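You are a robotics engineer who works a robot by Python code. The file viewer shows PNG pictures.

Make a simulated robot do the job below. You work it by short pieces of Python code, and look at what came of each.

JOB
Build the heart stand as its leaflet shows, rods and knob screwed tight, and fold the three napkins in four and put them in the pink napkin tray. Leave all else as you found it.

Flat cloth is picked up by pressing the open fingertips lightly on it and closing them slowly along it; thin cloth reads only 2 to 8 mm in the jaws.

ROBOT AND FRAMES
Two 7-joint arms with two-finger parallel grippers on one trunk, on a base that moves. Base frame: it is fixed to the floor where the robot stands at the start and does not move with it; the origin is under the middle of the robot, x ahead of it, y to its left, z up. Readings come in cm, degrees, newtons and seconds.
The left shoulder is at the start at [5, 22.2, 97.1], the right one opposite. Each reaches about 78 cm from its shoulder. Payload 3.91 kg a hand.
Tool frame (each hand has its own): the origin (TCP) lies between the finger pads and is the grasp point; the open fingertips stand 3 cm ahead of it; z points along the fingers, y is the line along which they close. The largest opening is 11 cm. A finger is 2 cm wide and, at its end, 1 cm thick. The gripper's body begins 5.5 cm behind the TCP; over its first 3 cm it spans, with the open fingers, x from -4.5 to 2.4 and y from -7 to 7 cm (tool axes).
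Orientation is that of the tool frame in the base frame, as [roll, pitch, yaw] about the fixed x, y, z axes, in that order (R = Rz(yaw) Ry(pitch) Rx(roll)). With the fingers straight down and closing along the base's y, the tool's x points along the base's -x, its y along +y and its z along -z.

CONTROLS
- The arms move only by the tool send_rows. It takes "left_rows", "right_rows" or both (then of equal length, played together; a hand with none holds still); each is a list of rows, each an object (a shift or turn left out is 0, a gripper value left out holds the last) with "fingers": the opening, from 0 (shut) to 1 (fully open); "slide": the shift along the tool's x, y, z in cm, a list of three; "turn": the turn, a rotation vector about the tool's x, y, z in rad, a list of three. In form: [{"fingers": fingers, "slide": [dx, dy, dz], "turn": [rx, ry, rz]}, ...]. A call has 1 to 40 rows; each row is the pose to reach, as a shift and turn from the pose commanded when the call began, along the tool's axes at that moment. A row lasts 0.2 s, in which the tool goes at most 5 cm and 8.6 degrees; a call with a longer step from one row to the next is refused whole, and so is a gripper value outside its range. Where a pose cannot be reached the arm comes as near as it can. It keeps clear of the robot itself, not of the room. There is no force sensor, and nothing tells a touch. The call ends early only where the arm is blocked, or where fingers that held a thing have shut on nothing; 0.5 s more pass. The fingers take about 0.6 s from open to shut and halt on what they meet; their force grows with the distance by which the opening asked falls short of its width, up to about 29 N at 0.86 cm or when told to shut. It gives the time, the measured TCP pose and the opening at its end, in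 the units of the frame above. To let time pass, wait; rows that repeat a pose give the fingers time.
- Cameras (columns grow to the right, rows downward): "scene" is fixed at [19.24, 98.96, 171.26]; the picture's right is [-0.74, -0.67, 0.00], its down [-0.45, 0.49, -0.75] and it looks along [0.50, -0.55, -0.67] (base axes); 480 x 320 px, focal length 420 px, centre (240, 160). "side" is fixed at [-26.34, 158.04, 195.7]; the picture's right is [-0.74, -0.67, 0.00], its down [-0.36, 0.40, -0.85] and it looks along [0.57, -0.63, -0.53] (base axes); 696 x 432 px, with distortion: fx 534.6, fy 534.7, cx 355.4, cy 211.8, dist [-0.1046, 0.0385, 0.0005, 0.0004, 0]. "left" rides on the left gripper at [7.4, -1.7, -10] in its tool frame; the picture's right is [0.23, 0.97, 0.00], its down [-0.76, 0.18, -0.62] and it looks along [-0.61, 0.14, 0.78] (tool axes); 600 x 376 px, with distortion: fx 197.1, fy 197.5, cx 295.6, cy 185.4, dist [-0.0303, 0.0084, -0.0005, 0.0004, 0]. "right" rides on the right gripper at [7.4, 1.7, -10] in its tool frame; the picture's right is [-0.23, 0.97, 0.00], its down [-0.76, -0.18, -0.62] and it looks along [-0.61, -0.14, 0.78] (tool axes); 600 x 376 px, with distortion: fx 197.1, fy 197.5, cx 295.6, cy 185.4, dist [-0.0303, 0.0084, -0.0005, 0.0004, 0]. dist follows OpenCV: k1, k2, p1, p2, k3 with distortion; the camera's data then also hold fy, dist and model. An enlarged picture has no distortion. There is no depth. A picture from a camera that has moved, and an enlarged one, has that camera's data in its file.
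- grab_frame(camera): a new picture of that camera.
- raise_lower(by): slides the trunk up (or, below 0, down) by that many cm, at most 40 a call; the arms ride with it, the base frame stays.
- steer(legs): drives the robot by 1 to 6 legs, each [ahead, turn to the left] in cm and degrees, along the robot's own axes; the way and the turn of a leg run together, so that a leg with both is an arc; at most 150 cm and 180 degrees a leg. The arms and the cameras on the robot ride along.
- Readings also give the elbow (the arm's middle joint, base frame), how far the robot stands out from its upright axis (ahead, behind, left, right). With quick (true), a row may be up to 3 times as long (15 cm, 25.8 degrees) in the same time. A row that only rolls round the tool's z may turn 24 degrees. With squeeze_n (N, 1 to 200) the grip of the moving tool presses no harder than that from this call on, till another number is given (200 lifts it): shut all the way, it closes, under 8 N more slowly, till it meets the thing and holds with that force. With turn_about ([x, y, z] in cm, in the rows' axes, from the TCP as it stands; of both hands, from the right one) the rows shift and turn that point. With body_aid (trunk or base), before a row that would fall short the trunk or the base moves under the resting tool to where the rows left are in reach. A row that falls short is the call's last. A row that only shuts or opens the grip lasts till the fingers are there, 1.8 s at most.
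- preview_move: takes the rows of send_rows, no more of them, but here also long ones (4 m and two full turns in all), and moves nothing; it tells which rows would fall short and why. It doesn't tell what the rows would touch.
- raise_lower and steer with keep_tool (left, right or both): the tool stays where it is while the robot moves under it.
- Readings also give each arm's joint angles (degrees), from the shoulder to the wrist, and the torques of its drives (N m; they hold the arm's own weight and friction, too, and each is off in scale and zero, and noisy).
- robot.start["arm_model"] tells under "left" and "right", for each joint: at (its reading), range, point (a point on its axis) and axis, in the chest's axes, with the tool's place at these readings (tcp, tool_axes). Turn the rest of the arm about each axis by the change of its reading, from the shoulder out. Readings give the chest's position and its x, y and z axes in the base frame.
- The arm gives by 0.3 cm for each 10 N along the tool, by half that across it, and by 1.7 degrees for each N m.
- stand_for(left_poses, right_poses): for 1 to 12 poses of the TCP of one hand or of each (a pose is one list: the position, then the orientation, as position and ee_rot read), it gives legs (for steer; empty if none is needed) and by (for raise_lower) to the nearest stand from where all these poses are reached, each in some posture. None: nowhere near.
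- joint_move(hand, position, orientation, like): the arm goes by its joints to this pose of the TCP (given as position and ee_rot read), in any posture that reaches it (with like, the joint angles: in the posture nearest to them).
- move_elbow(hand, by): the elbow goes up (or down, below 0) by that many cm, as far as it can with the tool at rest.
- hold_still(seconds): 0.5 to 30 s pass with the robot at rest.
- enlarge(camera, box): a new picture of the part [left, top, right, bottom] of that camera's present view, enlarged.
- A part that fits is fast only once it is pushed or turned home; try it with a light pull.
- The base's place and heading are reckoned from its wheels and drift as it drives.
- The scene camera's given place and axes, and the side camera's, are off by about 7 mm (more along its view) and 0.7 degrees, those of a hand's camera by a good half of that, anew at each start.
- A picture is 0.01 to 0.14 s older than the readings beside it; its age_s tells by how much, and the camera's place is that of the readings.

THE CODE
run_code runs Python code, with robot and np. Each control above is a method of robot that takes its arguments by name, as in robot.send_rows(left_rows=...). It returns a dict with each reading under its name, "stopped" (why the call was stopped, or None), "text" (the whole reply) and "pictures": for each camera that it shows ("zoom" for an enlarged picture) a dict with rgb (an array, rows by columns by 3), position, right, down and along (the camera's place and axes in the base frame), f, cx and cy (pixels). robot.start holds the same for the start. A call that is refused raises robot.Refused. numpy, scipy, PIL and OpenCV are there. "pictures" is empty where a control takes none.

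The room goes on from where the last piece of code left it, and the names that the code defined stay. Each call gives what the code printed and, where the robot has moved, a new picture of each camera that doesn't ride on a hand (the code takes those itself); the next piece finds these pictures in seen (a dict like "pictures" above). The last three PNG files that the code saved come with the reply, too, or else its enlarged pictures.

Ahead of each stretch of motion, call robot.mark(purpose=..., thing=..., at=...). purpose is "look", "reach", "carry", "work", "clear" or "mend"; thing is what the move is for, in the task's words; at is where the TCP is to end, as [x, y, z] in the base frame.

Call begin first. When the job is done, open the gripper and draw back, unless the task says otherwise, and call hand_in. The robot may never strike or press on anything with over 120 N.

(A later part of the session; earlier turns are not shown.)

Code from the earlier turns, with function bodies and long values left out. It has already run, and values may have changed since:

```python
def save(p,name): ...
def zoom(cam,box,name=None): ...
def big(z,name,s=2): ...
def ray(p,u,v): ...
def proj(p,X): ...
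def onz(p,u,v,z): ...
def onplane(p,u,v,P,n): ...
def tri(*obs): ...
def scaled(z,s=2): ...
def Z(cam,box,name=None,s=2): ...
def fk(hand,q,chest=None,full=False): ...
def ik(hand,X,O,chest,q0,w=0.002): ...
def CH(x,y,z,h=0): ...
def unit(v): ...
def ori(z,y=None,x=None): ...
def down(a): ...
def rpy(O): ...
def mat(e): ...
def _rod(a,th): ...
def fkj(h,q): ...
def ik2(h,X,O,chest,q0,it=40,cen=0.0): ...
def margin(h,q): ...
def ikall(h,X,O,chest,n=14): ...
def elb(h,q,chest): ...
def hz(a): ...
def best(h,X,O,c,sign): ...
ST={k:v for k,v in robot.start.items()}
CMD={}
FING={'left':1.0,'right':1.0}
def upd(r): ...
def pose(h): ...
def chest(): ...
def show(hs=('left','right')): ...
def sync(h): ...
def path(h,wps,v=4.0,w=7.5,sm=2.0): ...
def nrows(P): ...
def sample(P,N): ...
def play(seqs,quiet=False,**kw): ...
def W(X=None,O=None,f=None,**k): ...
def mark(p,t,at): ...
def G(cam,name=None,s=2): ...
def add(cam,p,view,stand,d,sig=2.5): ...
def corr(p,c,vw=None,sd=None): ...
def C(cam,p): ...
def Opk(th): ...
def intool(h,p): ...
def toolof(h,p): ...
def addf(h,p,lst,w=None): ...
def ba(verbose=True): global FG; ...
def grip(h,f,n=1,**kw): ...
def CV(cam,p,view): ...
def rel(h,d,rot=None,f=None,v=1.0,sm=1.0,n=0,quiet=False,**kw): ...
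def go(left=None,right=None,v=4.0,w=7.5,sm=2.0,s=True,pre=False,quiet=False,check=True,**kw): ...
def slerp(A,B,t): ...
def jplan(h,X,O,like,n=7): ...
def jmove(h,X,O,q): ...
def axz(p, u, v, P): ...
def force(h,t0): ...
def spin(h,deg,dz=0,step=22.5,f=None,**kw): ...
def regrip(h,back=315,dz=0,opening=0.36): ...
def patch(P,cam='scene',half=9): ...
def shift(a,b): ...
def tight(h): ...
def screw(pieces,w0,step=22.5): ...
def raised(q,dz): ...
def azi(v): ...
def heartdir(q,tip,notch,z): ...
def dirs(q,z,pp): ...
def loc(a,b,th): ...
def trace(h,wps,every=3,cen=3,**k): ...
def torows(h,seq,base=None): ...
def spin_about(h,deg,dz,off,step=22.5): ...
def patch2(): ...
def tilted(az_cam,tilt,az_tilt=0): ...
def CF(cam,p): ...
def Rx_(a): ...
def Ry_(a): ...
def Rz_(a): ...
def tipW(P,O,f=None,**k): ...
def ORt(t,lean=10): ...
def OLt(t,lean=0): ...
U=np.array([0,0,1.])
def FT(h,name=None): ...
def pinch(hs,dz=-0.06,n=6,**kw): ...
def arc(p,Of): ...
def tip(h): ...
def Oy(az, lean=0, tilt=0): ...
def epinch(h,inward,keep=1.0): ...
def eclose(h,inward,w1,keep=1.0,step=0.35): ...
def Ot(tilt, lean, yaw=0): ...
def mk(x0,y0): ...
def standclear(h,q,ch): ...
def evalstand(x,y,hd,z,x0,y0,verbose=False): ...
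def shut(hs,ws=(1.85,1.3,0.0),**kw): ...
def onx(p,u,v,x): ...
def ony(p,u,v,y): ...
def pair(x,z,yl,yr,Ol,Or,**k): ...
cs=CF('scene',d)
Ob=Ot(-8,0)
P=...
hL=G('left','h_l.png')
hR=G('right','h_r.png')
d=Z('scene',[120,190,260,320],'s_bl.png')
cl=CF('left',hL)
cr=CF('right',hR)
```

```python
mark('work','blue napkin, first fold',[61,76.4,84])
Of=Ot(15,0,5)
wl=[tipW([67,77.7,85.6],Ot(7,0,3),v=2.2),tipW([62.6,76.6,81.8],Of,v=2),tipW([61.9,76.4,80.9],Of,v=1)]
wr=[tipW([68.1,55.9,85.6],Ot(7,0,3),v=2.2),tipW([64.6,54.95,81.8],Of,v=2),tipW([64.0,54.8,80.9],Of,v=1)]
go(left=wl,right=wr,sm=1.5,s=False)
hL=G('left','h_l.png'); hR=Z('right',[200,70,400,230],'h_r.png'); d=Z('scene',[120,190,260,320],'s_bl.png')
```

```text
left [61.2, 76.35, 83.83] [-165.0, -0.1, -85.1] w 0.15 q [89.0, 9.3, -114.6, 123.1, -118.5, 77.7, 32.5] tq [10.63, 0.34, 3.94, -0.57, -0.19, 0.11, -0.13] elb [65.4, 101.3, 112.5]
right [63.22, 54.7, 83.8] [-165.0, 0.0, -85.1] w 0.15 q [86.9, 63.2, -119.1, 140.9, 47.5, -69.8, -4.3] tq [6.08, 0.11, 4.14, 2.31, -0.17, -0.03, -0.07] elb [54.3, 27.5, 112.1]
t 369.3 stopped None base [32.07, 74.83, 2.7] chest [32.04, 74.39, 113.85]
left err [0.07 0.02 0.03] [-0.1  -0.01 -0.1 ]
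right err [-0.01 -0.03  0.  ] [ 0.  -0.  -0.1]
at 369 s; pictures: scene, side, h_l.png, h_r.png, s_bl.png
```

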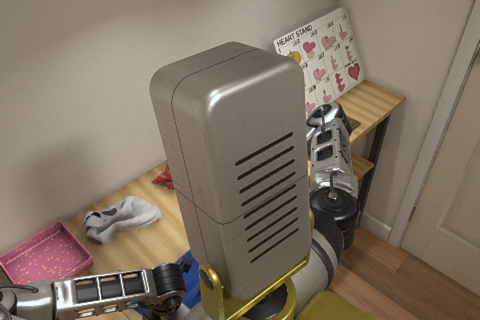

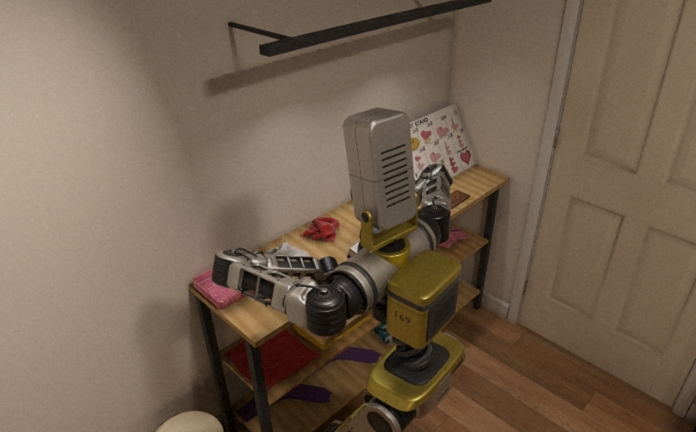

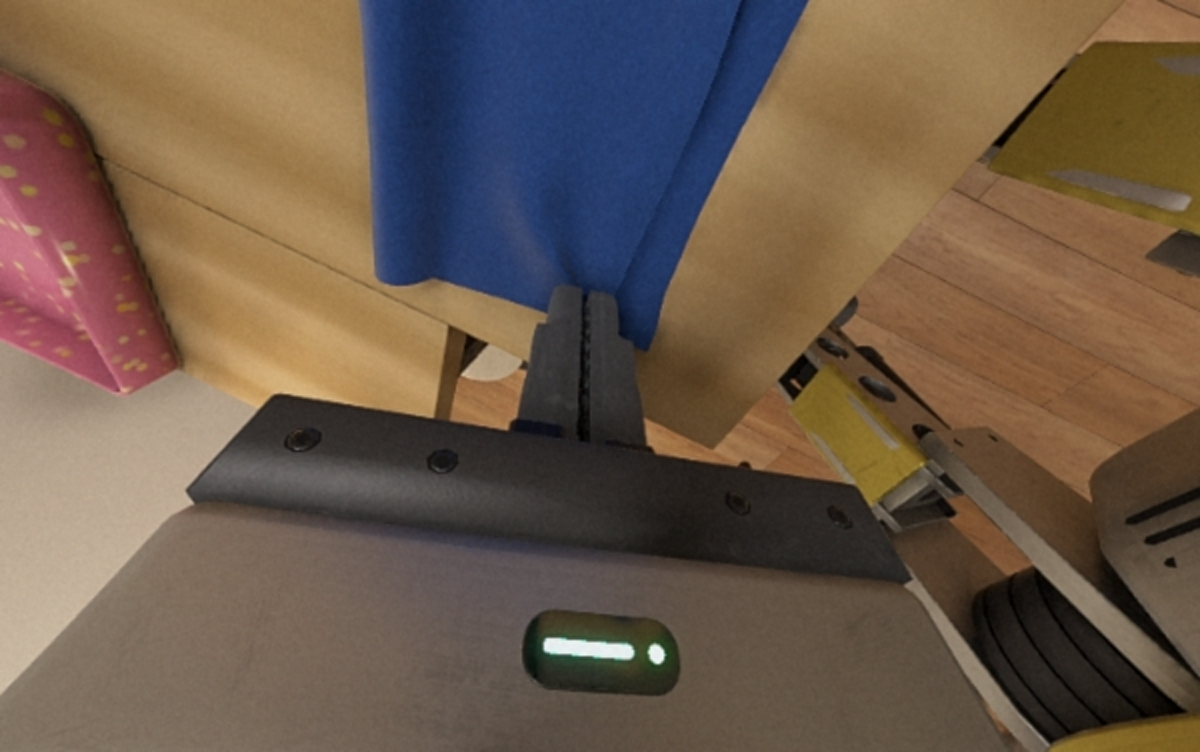

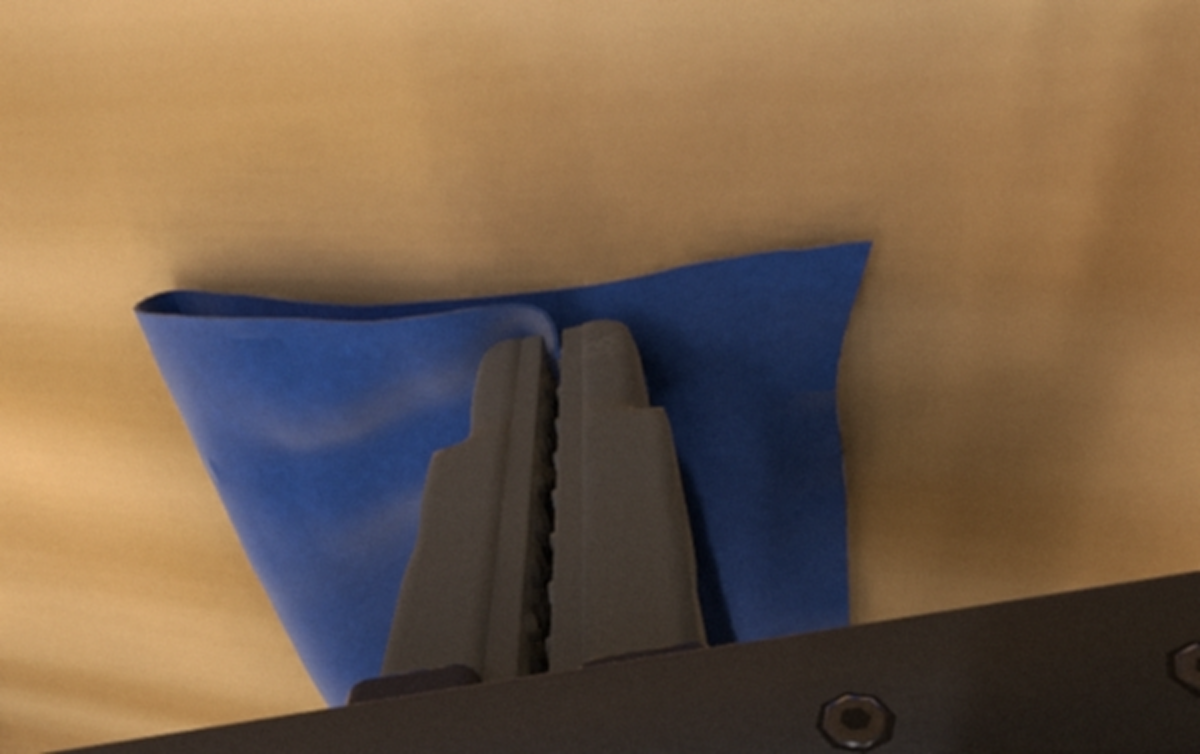

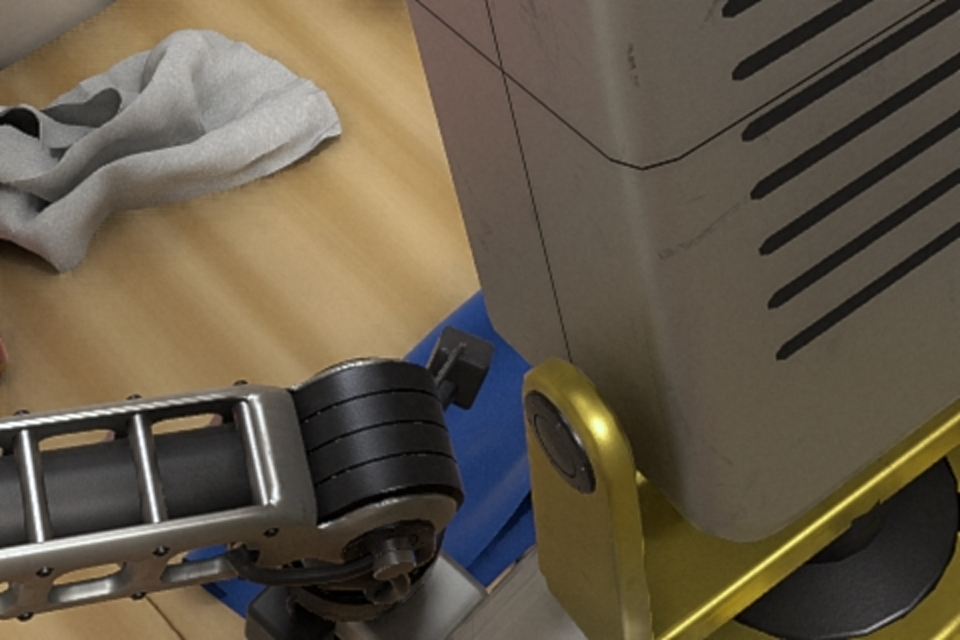

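```python
cl=CF('left',hL); cr=CF('right',hR)
for n,(u,v) in {'bl':(650,350),'e1':(720,170),'e2':(806,0),'t0':(620,292),'t1':(680,160),'t2':(742,0),'cr':(378,278),'cr2':(360,0)}.items(): print('L',n,onz(cl,u,v,80.35 if n[0]!='t' else 80.8).round(2))
for n,(u,v) in {'br':(871,241),'e':(836,390),'e2':(850,620),'cr':(136,308),'cr2':(335,706),'t':(705,640)}.items(): print('R',n,onz(cr,u,v,80.35 if n[0] in 'be' else 80.8).round(2))
```

```text
L bl [58.8  77.03 80.35]
L e1 [59.52 70.13 80.35]
L e2 [59.48 66.04 80.35]
L t0 [60.86 74.98 80.8 ]
L t1 [60.76 70.25 80.8 ]
L t2 [60.91 66.56 80.8 ]
L cr [71.19 79.31 80.35]
L cr2 [71.68 69.73 80.35]
R br [59.42 52.71 80.35]
R e [59.8  55.11 80.35]
R e2 [59.37 60.15 80.35]
R cr [71.91 53.35 80.8 ]
R cr2 [71.72 64.29 80.8 ]
R t [62.09 60.59 80.8 ]
at 369 s; pictures: none, as the robot has not moved
```

```python
go(right=[tipW([62.6,54.5,80.9],Ot(11,0,5),v=1)],sm=1,s=False)
mark('clear','blue napkin',[60,76,88])
wl=[tipW([61.1,76.35,81.2],Of,0.3,n=2),tipW([60.3,76.3,84],Ot(10,0,5),0.36,v=1.5)]
wr=[tipW([61.8,54.45,81.1],Ot(9,0,5),0.3,n=2),tipW([61.0,54.4,84],Ot(0,0,5),0.36,v=1.5)]
go(left=wl,right=wr,sm=1,s=False)
hL=G('left','h_l.png'); hR=G('right','h_r.png')
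```

```text
right [62.01, 54.44, 83.83] [-168.9, 0.0, -85.0] w 0.15 q [87.4, 63.8, -118.9, 141.2, 52.4, -70.3, -6.4] tq [6.25, -0.33, 4.4, 2.77, -0.02, -0.15, -0.04] elb [54.1, 27.3, 112.2]
t 370.2 stopped None base [32.07, 74.83, 2.7] chest [32.03, 74.39, 113.84]
right err [-0.02 -0.01 -0.01] [ 0.01 -0.1   0.  ]
left [59.79, 76.24, 86.98] [-170.1, 0.2, -85.1] w 4.05 q [91.5, 11.0, -108.9, 125.2, -108.6, 78.8, 29.4] tq [10.98, 0.27, 4.03, -0.56, -0.26, 0.12, -0.05] elb [65.3, 102.2, 114.0]
right [61.02, 54.38, 86.98] [-180.0, -0.2, -85.2] w 4.08 q [93.5, 63.2, -114.4, 139.0, 74.6, -75.2, -14.5] tq [6.58, -1.94, 4.56, 1.24, 0.1, -0.14, -0.03] elb [54.5, 27.5, 113.9]
t 371.9 stopped None base [32.07, 74.83, 2.7] chest [32.03, 74.39, 113.84]
left err [ 0.01 -0.01  0.03] [ 0.19  0.12 -0.1 ]
right err [ 0.02 -0.02 -0.02] [-0.2  -0.02 -0.2 ]
at 372 s; pictures: scene, side, h_l.png, h_r.png
```

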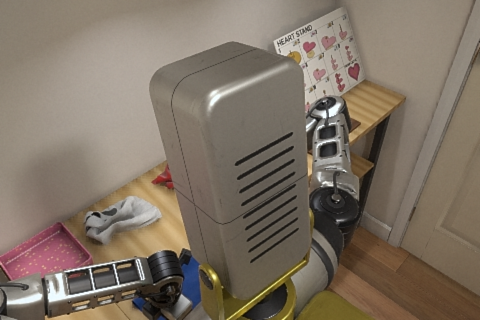

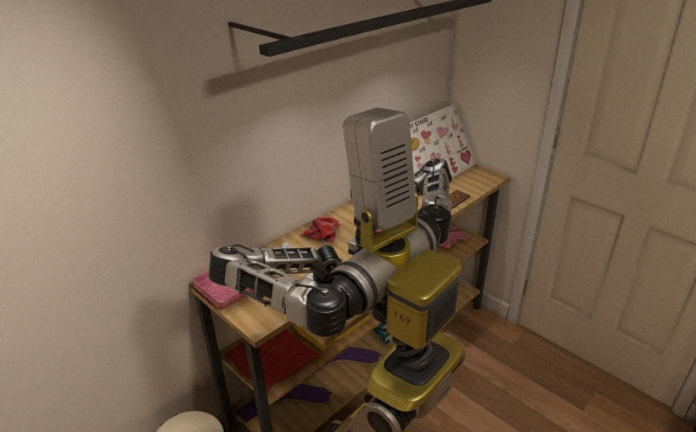

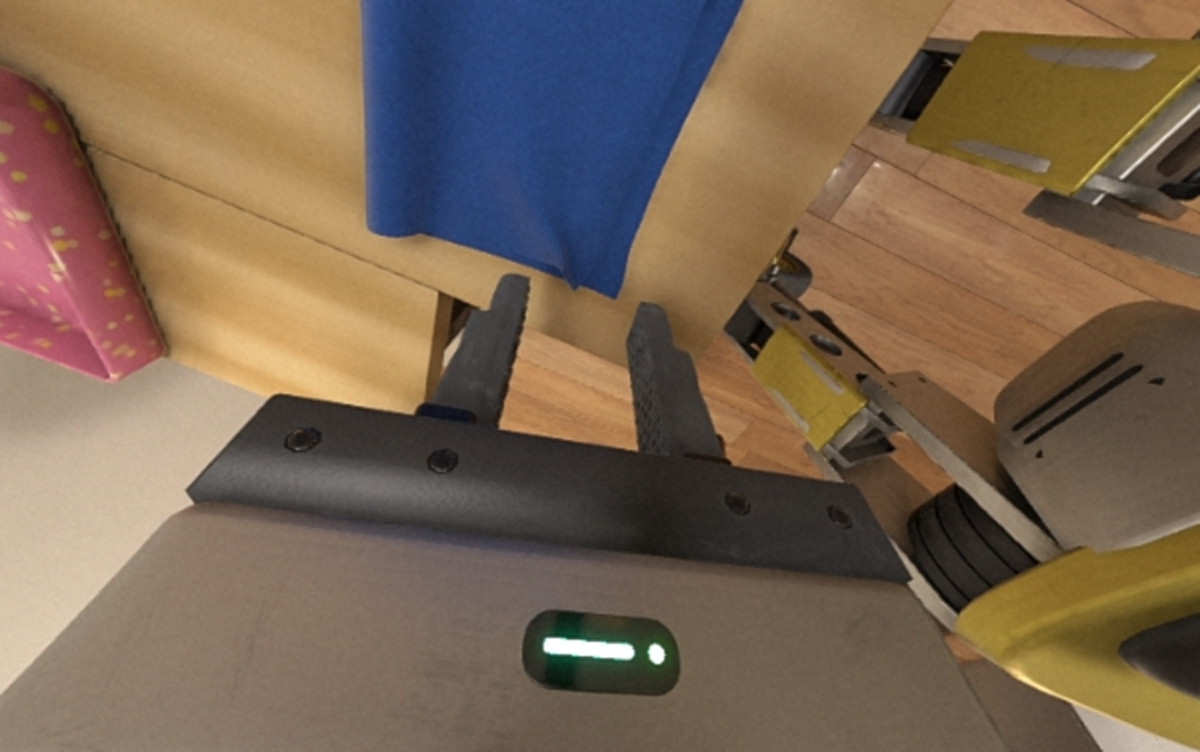

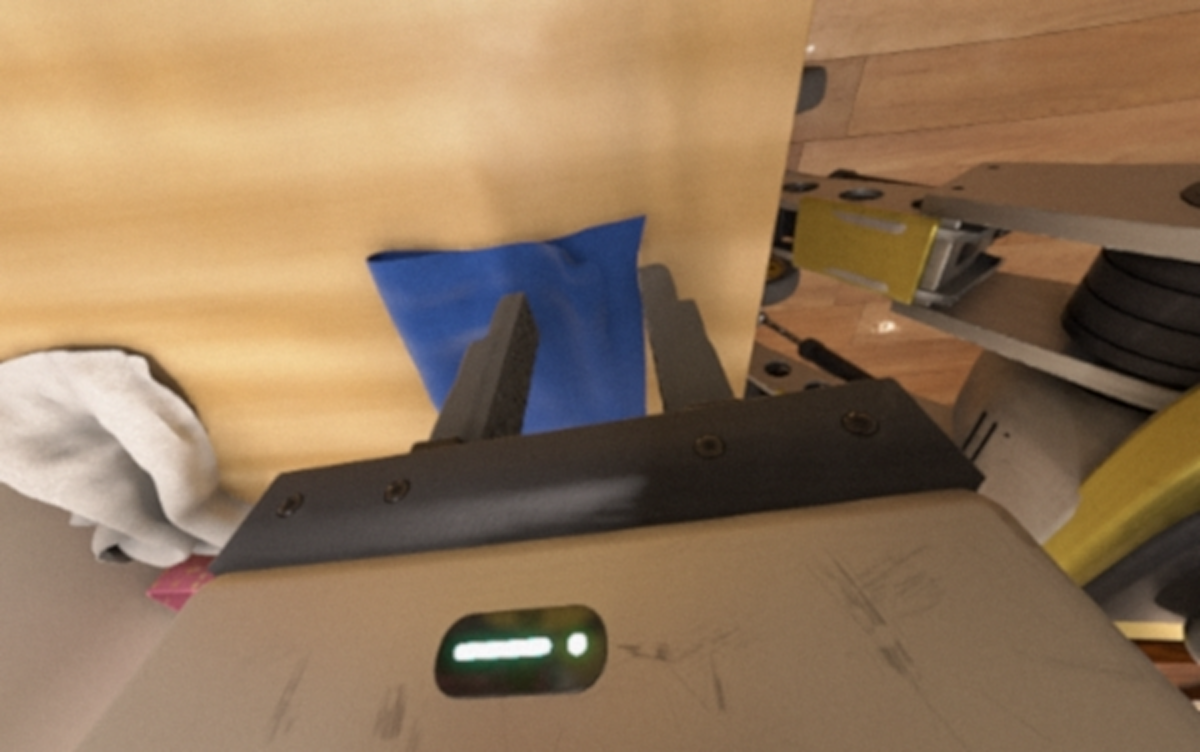

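```python
from scipy.spatial import cKDTree
def boxpts(lo,hi,s=1.0):
    g=np.stack(np.meshgrid(*[np.linspace(l,h_,max(2,int((h_-l)/s)+1)) for l,h_ in zip(lo,hi)]),-1).reshape(-1,3)
    m=((g==lo)|(g==hi)).any(1); return g[m]
def handpts(h,w=4):
    sy=-1.7 if h=='left' else 1.7
    B=[boxpts([-1,-w/2-1.3,-5.5],[1,w/2+1.3,3]),boxpts([-2.4,-6.5,-12],[2.4,6.5,-5.5]),boxpts([-4.5,-2.5,-11.5],[-2,2.5,-6]),boxpts([6.8,sy-1.8,-13.3],[10.5,sy+1.8,-9.5]),boxpts([3,sy-1,-15],[8,sy+1,-11.5])]
    a=np.radians(np.arange(0,360,20)); B+=[np.c_[r*np.cos(a),r*np.sin(a),np.full(len(a),z)] for z,r in [(z,4.3 if z>-16 else 5.3) for z in np.arange(-23,-11.5,1.5)]]
    return np.vstack(B)
HP={h:handpts(h) for h in('left','right')}
def gap(XL,OL_,XR,OR_): return cKDTree(HP['left']@OL_.T+XL).query(HP['right']@OR_.T+XR)[0].min()
def gaps(wl,wr,v=4,w=7.5,sm=2):
    sync('left');sync('right'); P={'left':path('left',wl,v,w,sm),'right':path('right',wr,v,w,sm)}; N=max(nrows(p) for p in P.values())
    a,b=sample(P['left'],N),sample(P['right'],N); print('gaps',[round(gap(x[0],x[1],y[0],y[1]),1) for x,y in zip(a,b)])
cl=CF('left',hL); cr=CF('right',hR)
for n,(u,v) in {'bl':(616,298),'e1':(665,170),'e2':(743,0),'t2':(712,0),'cr':(368,232),'cr2':(361,0)}.items(): print('L',n,onz(cl,u,v,80.35 if n[0] in 'be' else 80.8).round(2))
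for n,(u,v) in {'br':(645,216),'e2':(645,410),'cr':(367,260),'cr2':(440,412)}.items(): print('R',n,onz(cr,u,v,80.35 if n[0] in 'be' else 80.8).round(2))
yaw=4
ON=Rz_(yaw-90)@Ot(0,0); OF=Rz_(yaw-90)@Ot(0,28)
pn=np.array([60.4,64.9,80.15]); pf=np.array([70.8,65.9,80.15])
wl=[tipW([66,76,87],Rz_(-30)@Ot(0,12),0.45),tipW(pf+[0.7,2,4.5],Rz_(-75)@Ot(0,26)),tipW(pf+3*U,OF)]
wr=[tipW([61,55,86],Rz_(-30)@Ot(0,0),0.45),tipW(pn+[0,-3,4.5],Rz_(-78)@Ot(0,0)),tipW(pn+3*U,ON)]
gaps(wl,wr); trace('left',wl); trace('right',wr); go(left=wl,right=wr,pre=True)
```

```text
L bl [58.99 76.98 80.35]
L e1 [59.16 71.12 80.35]
L e2 [58.94 65.88 80.35]
L t2 [59.85 66.23 80.8 ]
L cr [71.03 78.18 80.8 ]
L cr2 [71.06 69.72 80.8 ]
R br [58.3  52.59 80.35]
R e2 [58.92 63.86 80.35]
R cr [70.6  52.62 80.8 ]
R cr2 [70.86 61.99 80.8 ]
gaps [np.float64(6.9), np.float64(7.0), np.float64(7.2), np.float64(7.5), np.float64(7.9), np.float64(7.9), np.float64(7.0), np.float64(5.6), np.float64(4.6), np.float64(3.9), np.float64(3.7), np.float64(3.7), np.float64(3.3), np.float64(2.9), np.float64(2.8)]
1 [60.14 76.26 87.14] [  92.   12. -109.  125. -108.   78.   26.] 0.0 [ 65. 103. 114.]
4 [63.53 76.41 88.68] [  93.   20. -105.  119.  -97.   70.   -8.] 0.0 [ 64. 107. 115.]
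7 [67.1  75.48 89.59] [  90.   20. -101.  105.  -83.   70.  -46.] 0.0 [ 64. 107. 113.]
10 [70.19 71.55 88.38] [ 85.   9. -98.  83. -74.  78. -79.] 0.0 [ 65. 101. 111.]
13 [72.46 67.48 86.78] [  81.   -7.  -97.   55.  -69.   89. -111.] 0.0 [ 65.  93. 109.]
15 [72.2 66.  85.8] [  79.  -14.  -98.   46.  -69.   93. -120.] 0.0 [ 64.  89. 108.]
1 [61.02 54.41 87.09] [  93.   63. -113.  139.   75.  -76.  -13.] 0.0 [ 54.  27. 114.]
4 [61.01 54.75 88.18] [  92.   64. -110.  140.   77.  -78.    6.] 0.0 [ 54.  27. 114.]
7 [60.91 56.02 88.8 ] [  91.   61. -107.  140.   78.  -80.   30.] 0.0 [ 56.  28. 113.]
10 [60.65 59.06 88.21] [  88.   53. -105.  139.   76.  -80.   58.] 0.0 [ 59.  31. 113.]
13 [60.42 62.72 87.17] [  84.   44. -103.  136.   75.  -81.   86.] 0.0 [ 62.  34. 111.]
15 [60.4  64.9  86.15] [  82.   39. -103.  133.   73.  -81.   95.] 0.0 [ 63.  37. 110.]
15 rows: every row is in reach
at 372 s; pictures: scene, side
```

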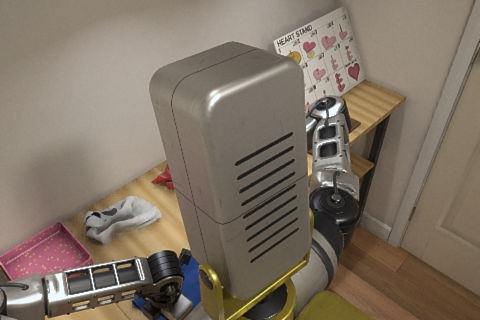

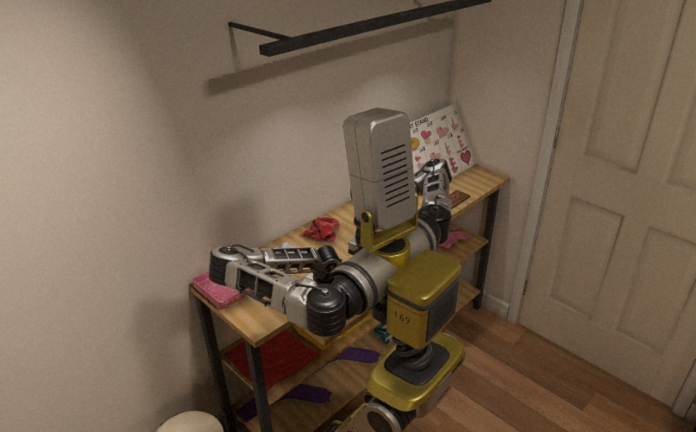

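```python
yaw=2
ON=Rz_(yaw-90)@Ot(0,0); OF=Rz_(yaw-90)@Ot(0,30)
pn=np.array([59.95,64.8,80.15]); pf=np.array([69.8,65.3,80.55])
wl=[tipW([66,76,87],Rz_(-30)@Ot(0,12),0.45),tipW(pf+[1.0,2,4.5],Rz_(-75)@Ot(0,28)),tipW(pf+2.6*U,OF)]
wr=[tipW([61,55,86],Rz_(-30)@Ot(0,0),0.45),tipW(pn+[0,-3,4.5],Rz_(-78)@Ot(0,0)),tipW(pn+2.6*U,ON)]
gaps(wl,wr)
mark('reach','blue napkin, both ends of the middle line',pn+3*U)
go(left=wl,right=wr)
hL=G('left','h_l.png'); hR=G('right','h_r.png'); b=FT('right','f_r.png')
```

```text
gaps [np.float64(6.9), np.float64(7.0), np.float64(7.1), np.float64(7.4), np.float64(7.9), np.float64(8.0), np.float64(7.3), np.float64(6.1), np.float64(5.0), np.float64(4.3), np.float64(3.9), np.float64(3.9), np.float64(3.8), np.float64(3.4), np.float64(2.9), np.float64(2.8)]
left [71.33, 65.38, 85.75] [-179.7, -30.1, -178.2] w 4.95 q [78.2, -15.4, -97.3, 43.5, -69.3, 94.8, -122.3] tq [13.61, -0.57, 3.05, -0.94, 0.38, 0.25, -0.09] elb [63.9, 88.4, 107.9]
right [59.92, 64.82, 85.81] [179.7, -0.3, -177.9] w 4.89 q [83.9, 38.5, -105.9, 133.8, 72.9, -79.0, 98.3] tq [8.11, -0.33, 4.66, 1.74, 0.09, 0.0, -0.11] elb [63.3, 36.7, 110.7]
t 375.6 stopped None base [32.07, 74.83, 2.7] chest [32.04, 74.39, 113.88]
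left err [0.03 0.03 0.  ] [-0.26  0.09 -0.05]
right err [-0.03  0.02  0.06] [0.29 0.31 0.1 ]
at 376 s; pictures: scene, side, h_l.png, h_r.png, f_r.png
```

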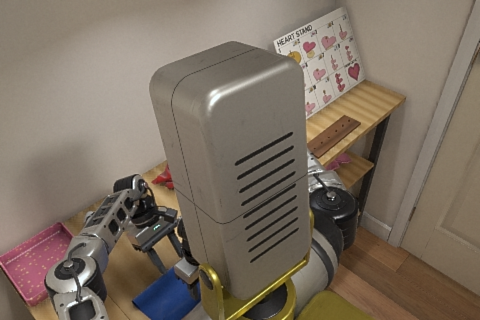

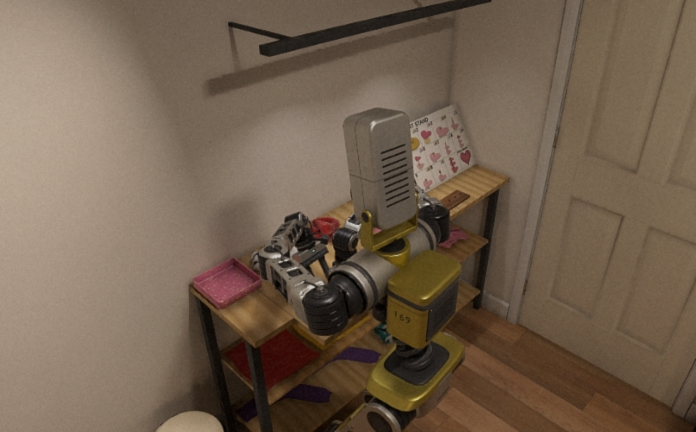

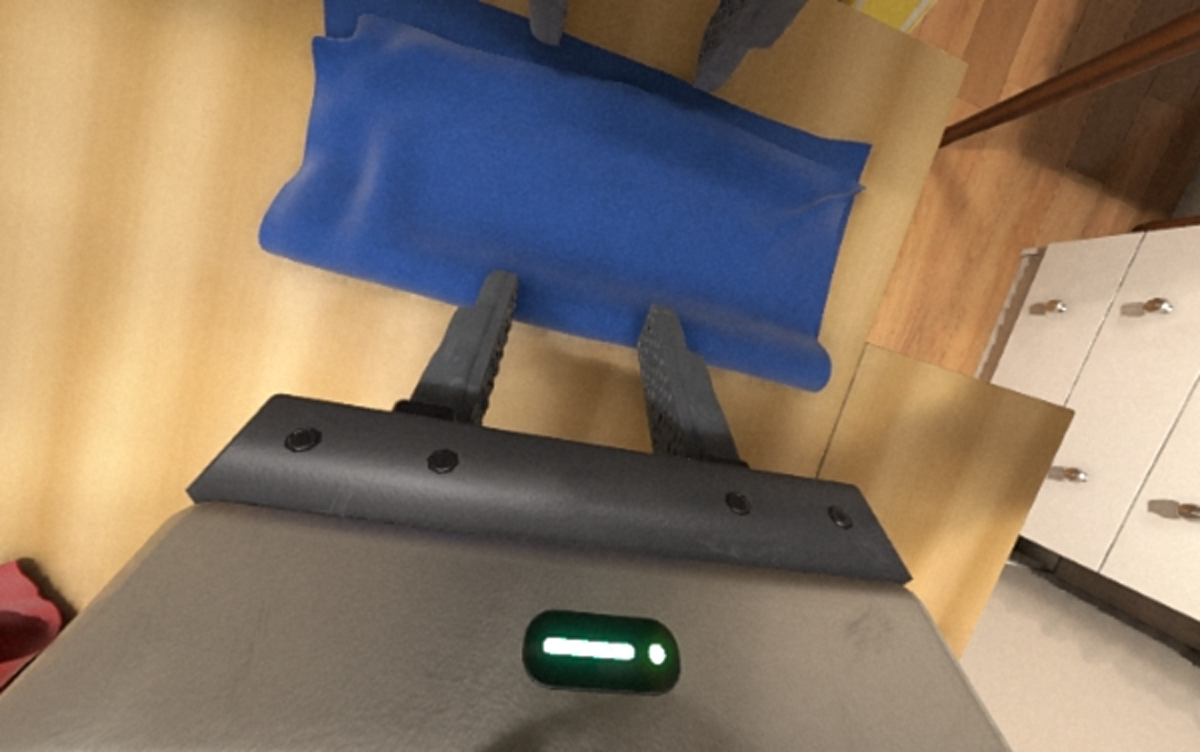

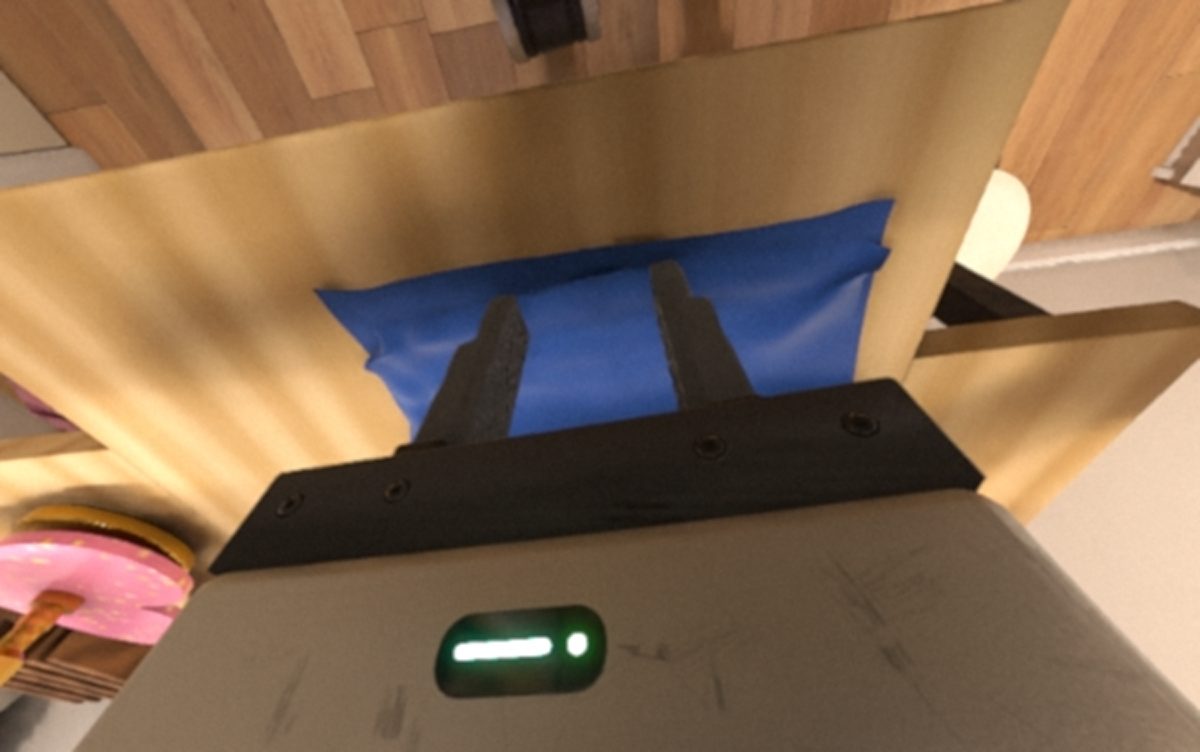

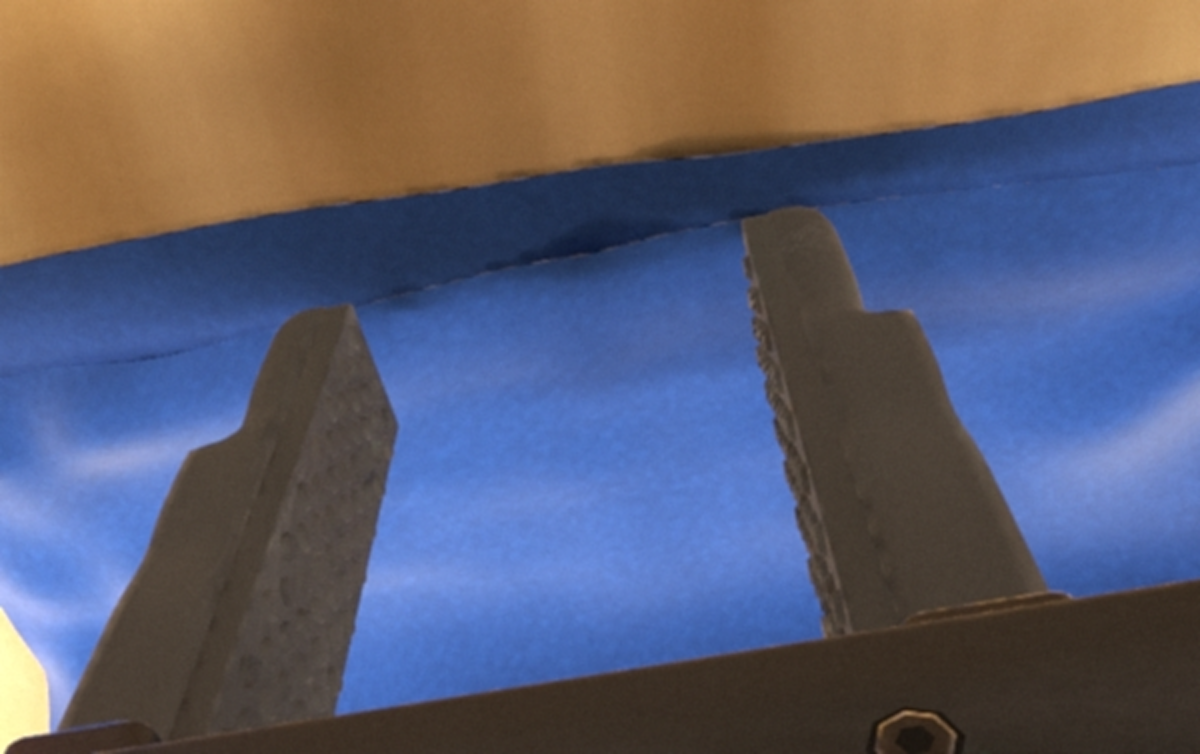

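```python
cl=CF('left',hL); cr=CF('right',hR); cb=CF('right',b)
for n,(u,v) in {'b1':(300,211),'b2':(560,172),'b3':(830,142),'t1':(280,330),'t2':(560,258),'t3':(860,202)}.items(): print('R',n,onz(cb,u,v,80.3 if n[0]=='b' else 80.45).round(2))
print(tri((cl,871,145),(cr,894,200)),tri((cl,866,187),(cr,890,251)),tri((cl,313,38),(cr,365,367)),onz(cr,314,291,80.4))
for n,(u,v) in {'crR':(262,243),'crL':(822,390),'cm':(570,334)}.items(): print('L',n,onz(cl,u,v,80.8).round(2))
```

```text
R b1 [58.66 61.19 80.3 ]
R b2 [58.8  65.04 80.3 ]
R b3 [59.09 68.85 80.3 ]
R t1 [60.4  60.29 80.45]
R t2 [60.03 64.8  80.45]
R t3 [59.99 69.21 80.45]
(array([59.05, 77.11, 80.4 ]), array([0.03, 0.03])) (array([61.03, 77.3 , 80.69]), array([0.03, 0.03])) (array([62.29, 53.25, 81.  ]), array([0.04, 0.04])) [58.33 52.81 80.4 ]
L crR [70.21 52.23 80.8 ]
L crL [70.81 78.3  80.8 ]
L cm [70.97 65.27 80.8 ]
at 376 s; pictures: none, as the robot has not moved
```

```python
a=Z('left',[120,0,240,130],'f_l.png'); c=Z('right',[145,125,255,225],'f_r.png')
```

```text
at 376 s; pictures: f_l.png, f_r.png
```

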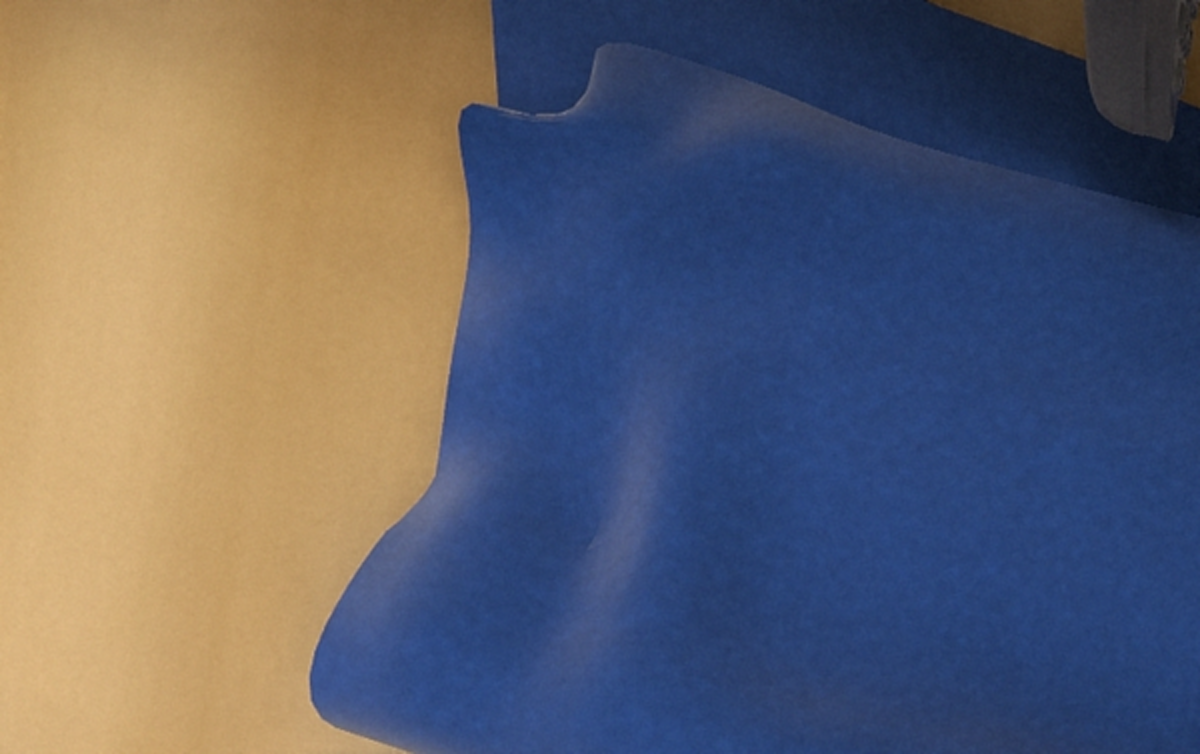

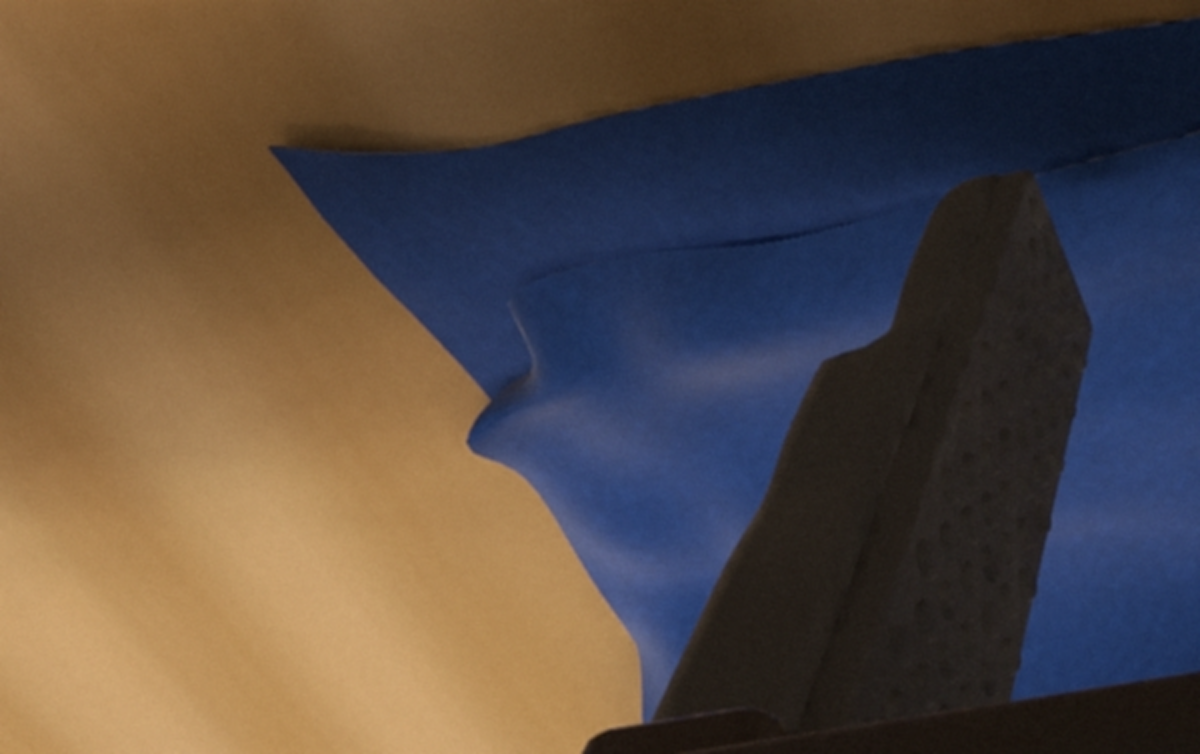

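```python
pn=np.array([60.1,64.9,80.15]); pf=np.array([69.8,65.25,80.55])
mark('reach','blue napkin, both ends of the middle line',pn+3*U)
go(left=[tipW(pf+0.7*U,OF,v=1.5),tipW(pf-0.12*U,OF,v=0.45)],right=[tipW(pn+0.7*U,ON,v=1.5),tipW(pn-0.15*U,ON,v=0.45)],sm=1,s=False)
a=FT('left','f_l.png'); b=FT('right','f_r.png')
```

```text
left [71.32, 65.3, 83.29] [-179.7, -30.1, -178.2] w 4.95 q [75.4, -17.2, -98.7, 39.2, -70.5, 93.5, -125.1] tq [12.01, -0.83, 1.78, -1.68, -0.01, 0.03, -0.14] elb [63.3, 87.5, 106.6]
right [60.07, 64.92, 83.16] [179.7, -0.2, -177.8] w 4.89 q [81.6, 37.4, -109.4, 131.2, 68.5, -76.2, 98.2] tq [6.92, -0.71, 4.33, 2.0, 0.06, 0.11, -0.06] elb [63.4, 37.1, 109.6]
t 376.7 stopped None base [32.07, 74.83, 2.7] chest [31.99, 74.4, 113.87]
left err [ 0.02 -0.    0.26] [-0.26  0.09 -0.05]
right err [-0.03  0.02  0.16] [0.29 0.21 0.2 ]
at 377 s; pictures: scene, side, f_l.png, f_r.png
```

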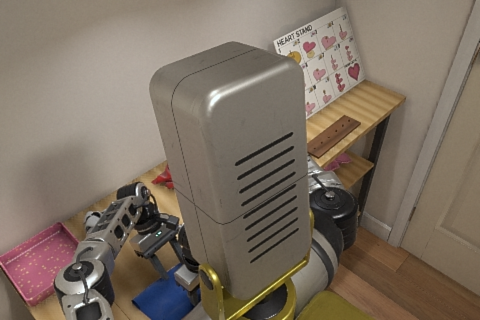

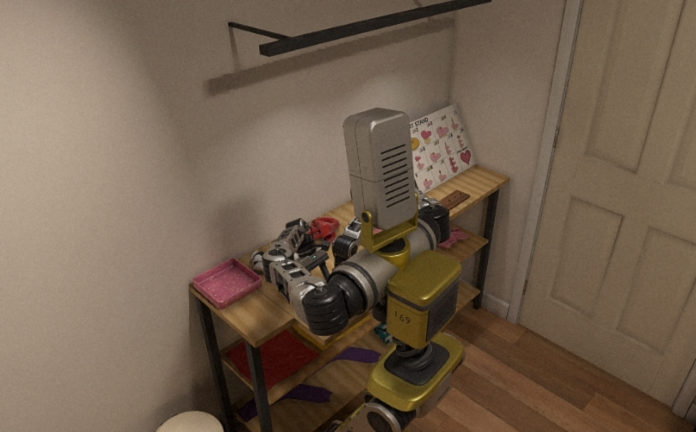

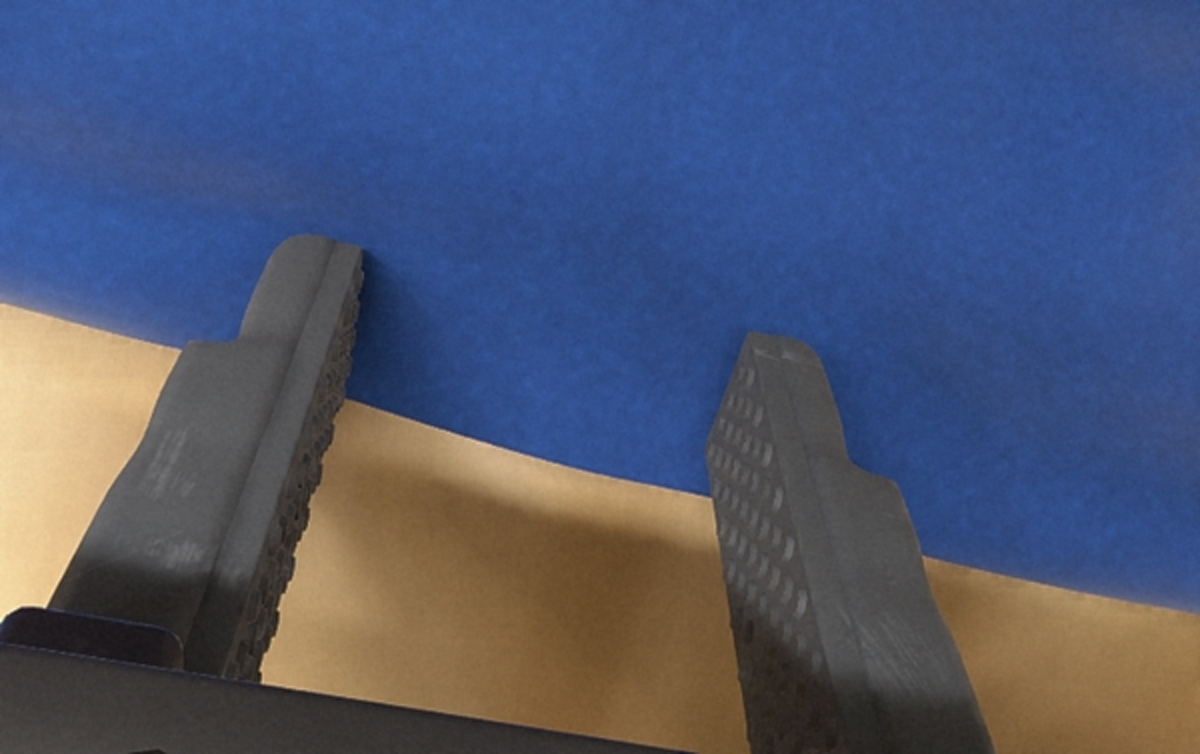

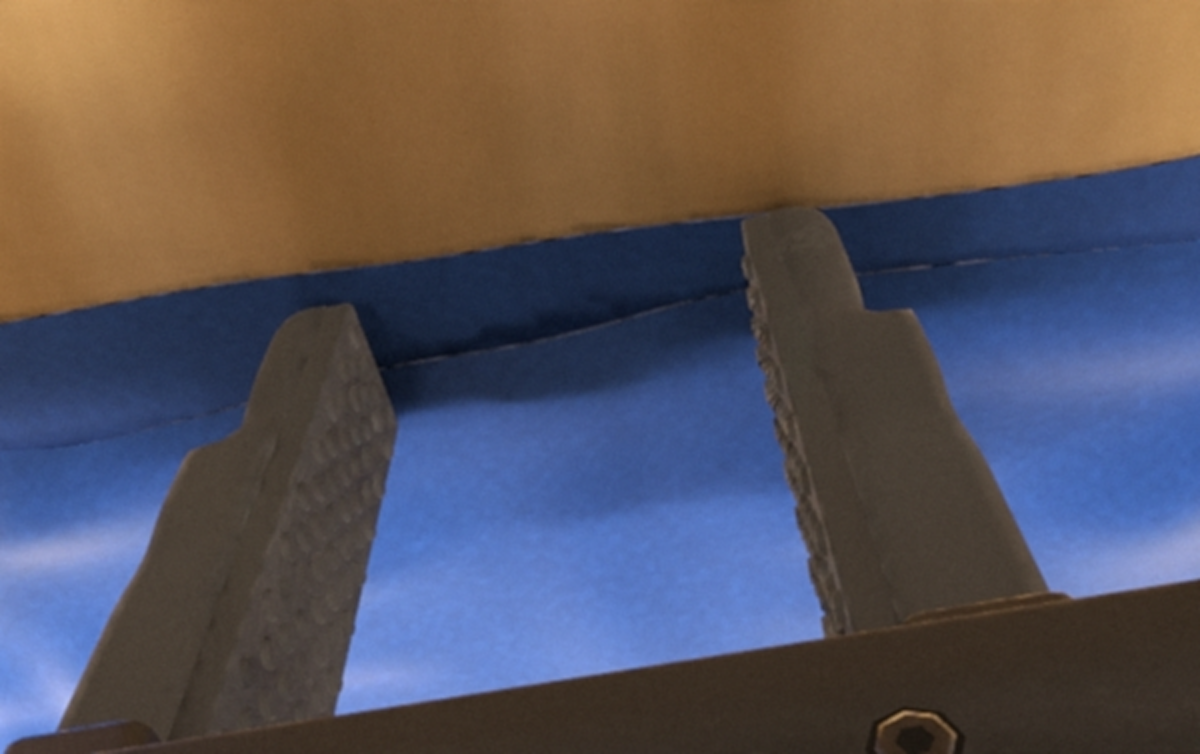

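```python
def shut(hs,step=0.5,dz=None,**kw):
    n=max(int(np.ceil((ST[h+'_grip_width']-1.3)/step)) for h in hs); rows={}
    for h in hs:
        X,O=CMD[h]; d=(dz or {}).get(h,0.0); ws=list(np.linspace(ST[h+'_grip_width'],1.3,n+1)[1:])+[0,0,0]
        seq=[(X+U*(d+0.02*(i%2)),O,w/11) for i,w in enumerate(ws)]; rows[h+'_rows']=torows(h,seq); CMD[h]=(X+d*U,O); FING[h]=0
    r=upd(robot.send_rows(**rows,**kw)); print({h:ST[h+'_grip_width'] for h in hs},ST['time_s'],r['stopped'])
mark('work','blue napkin, pinch the middle line',pn+3*U)
shut(['left','right'],dz={'left':0.08})
a=G('left','f_l.png'); b=FT('right','f_r.png')
```

```text
{'left': 0.24, 'right': 0.78} 381.1 None
at 381 s; pictures: scene, side, f_l.png, f_r.png
```

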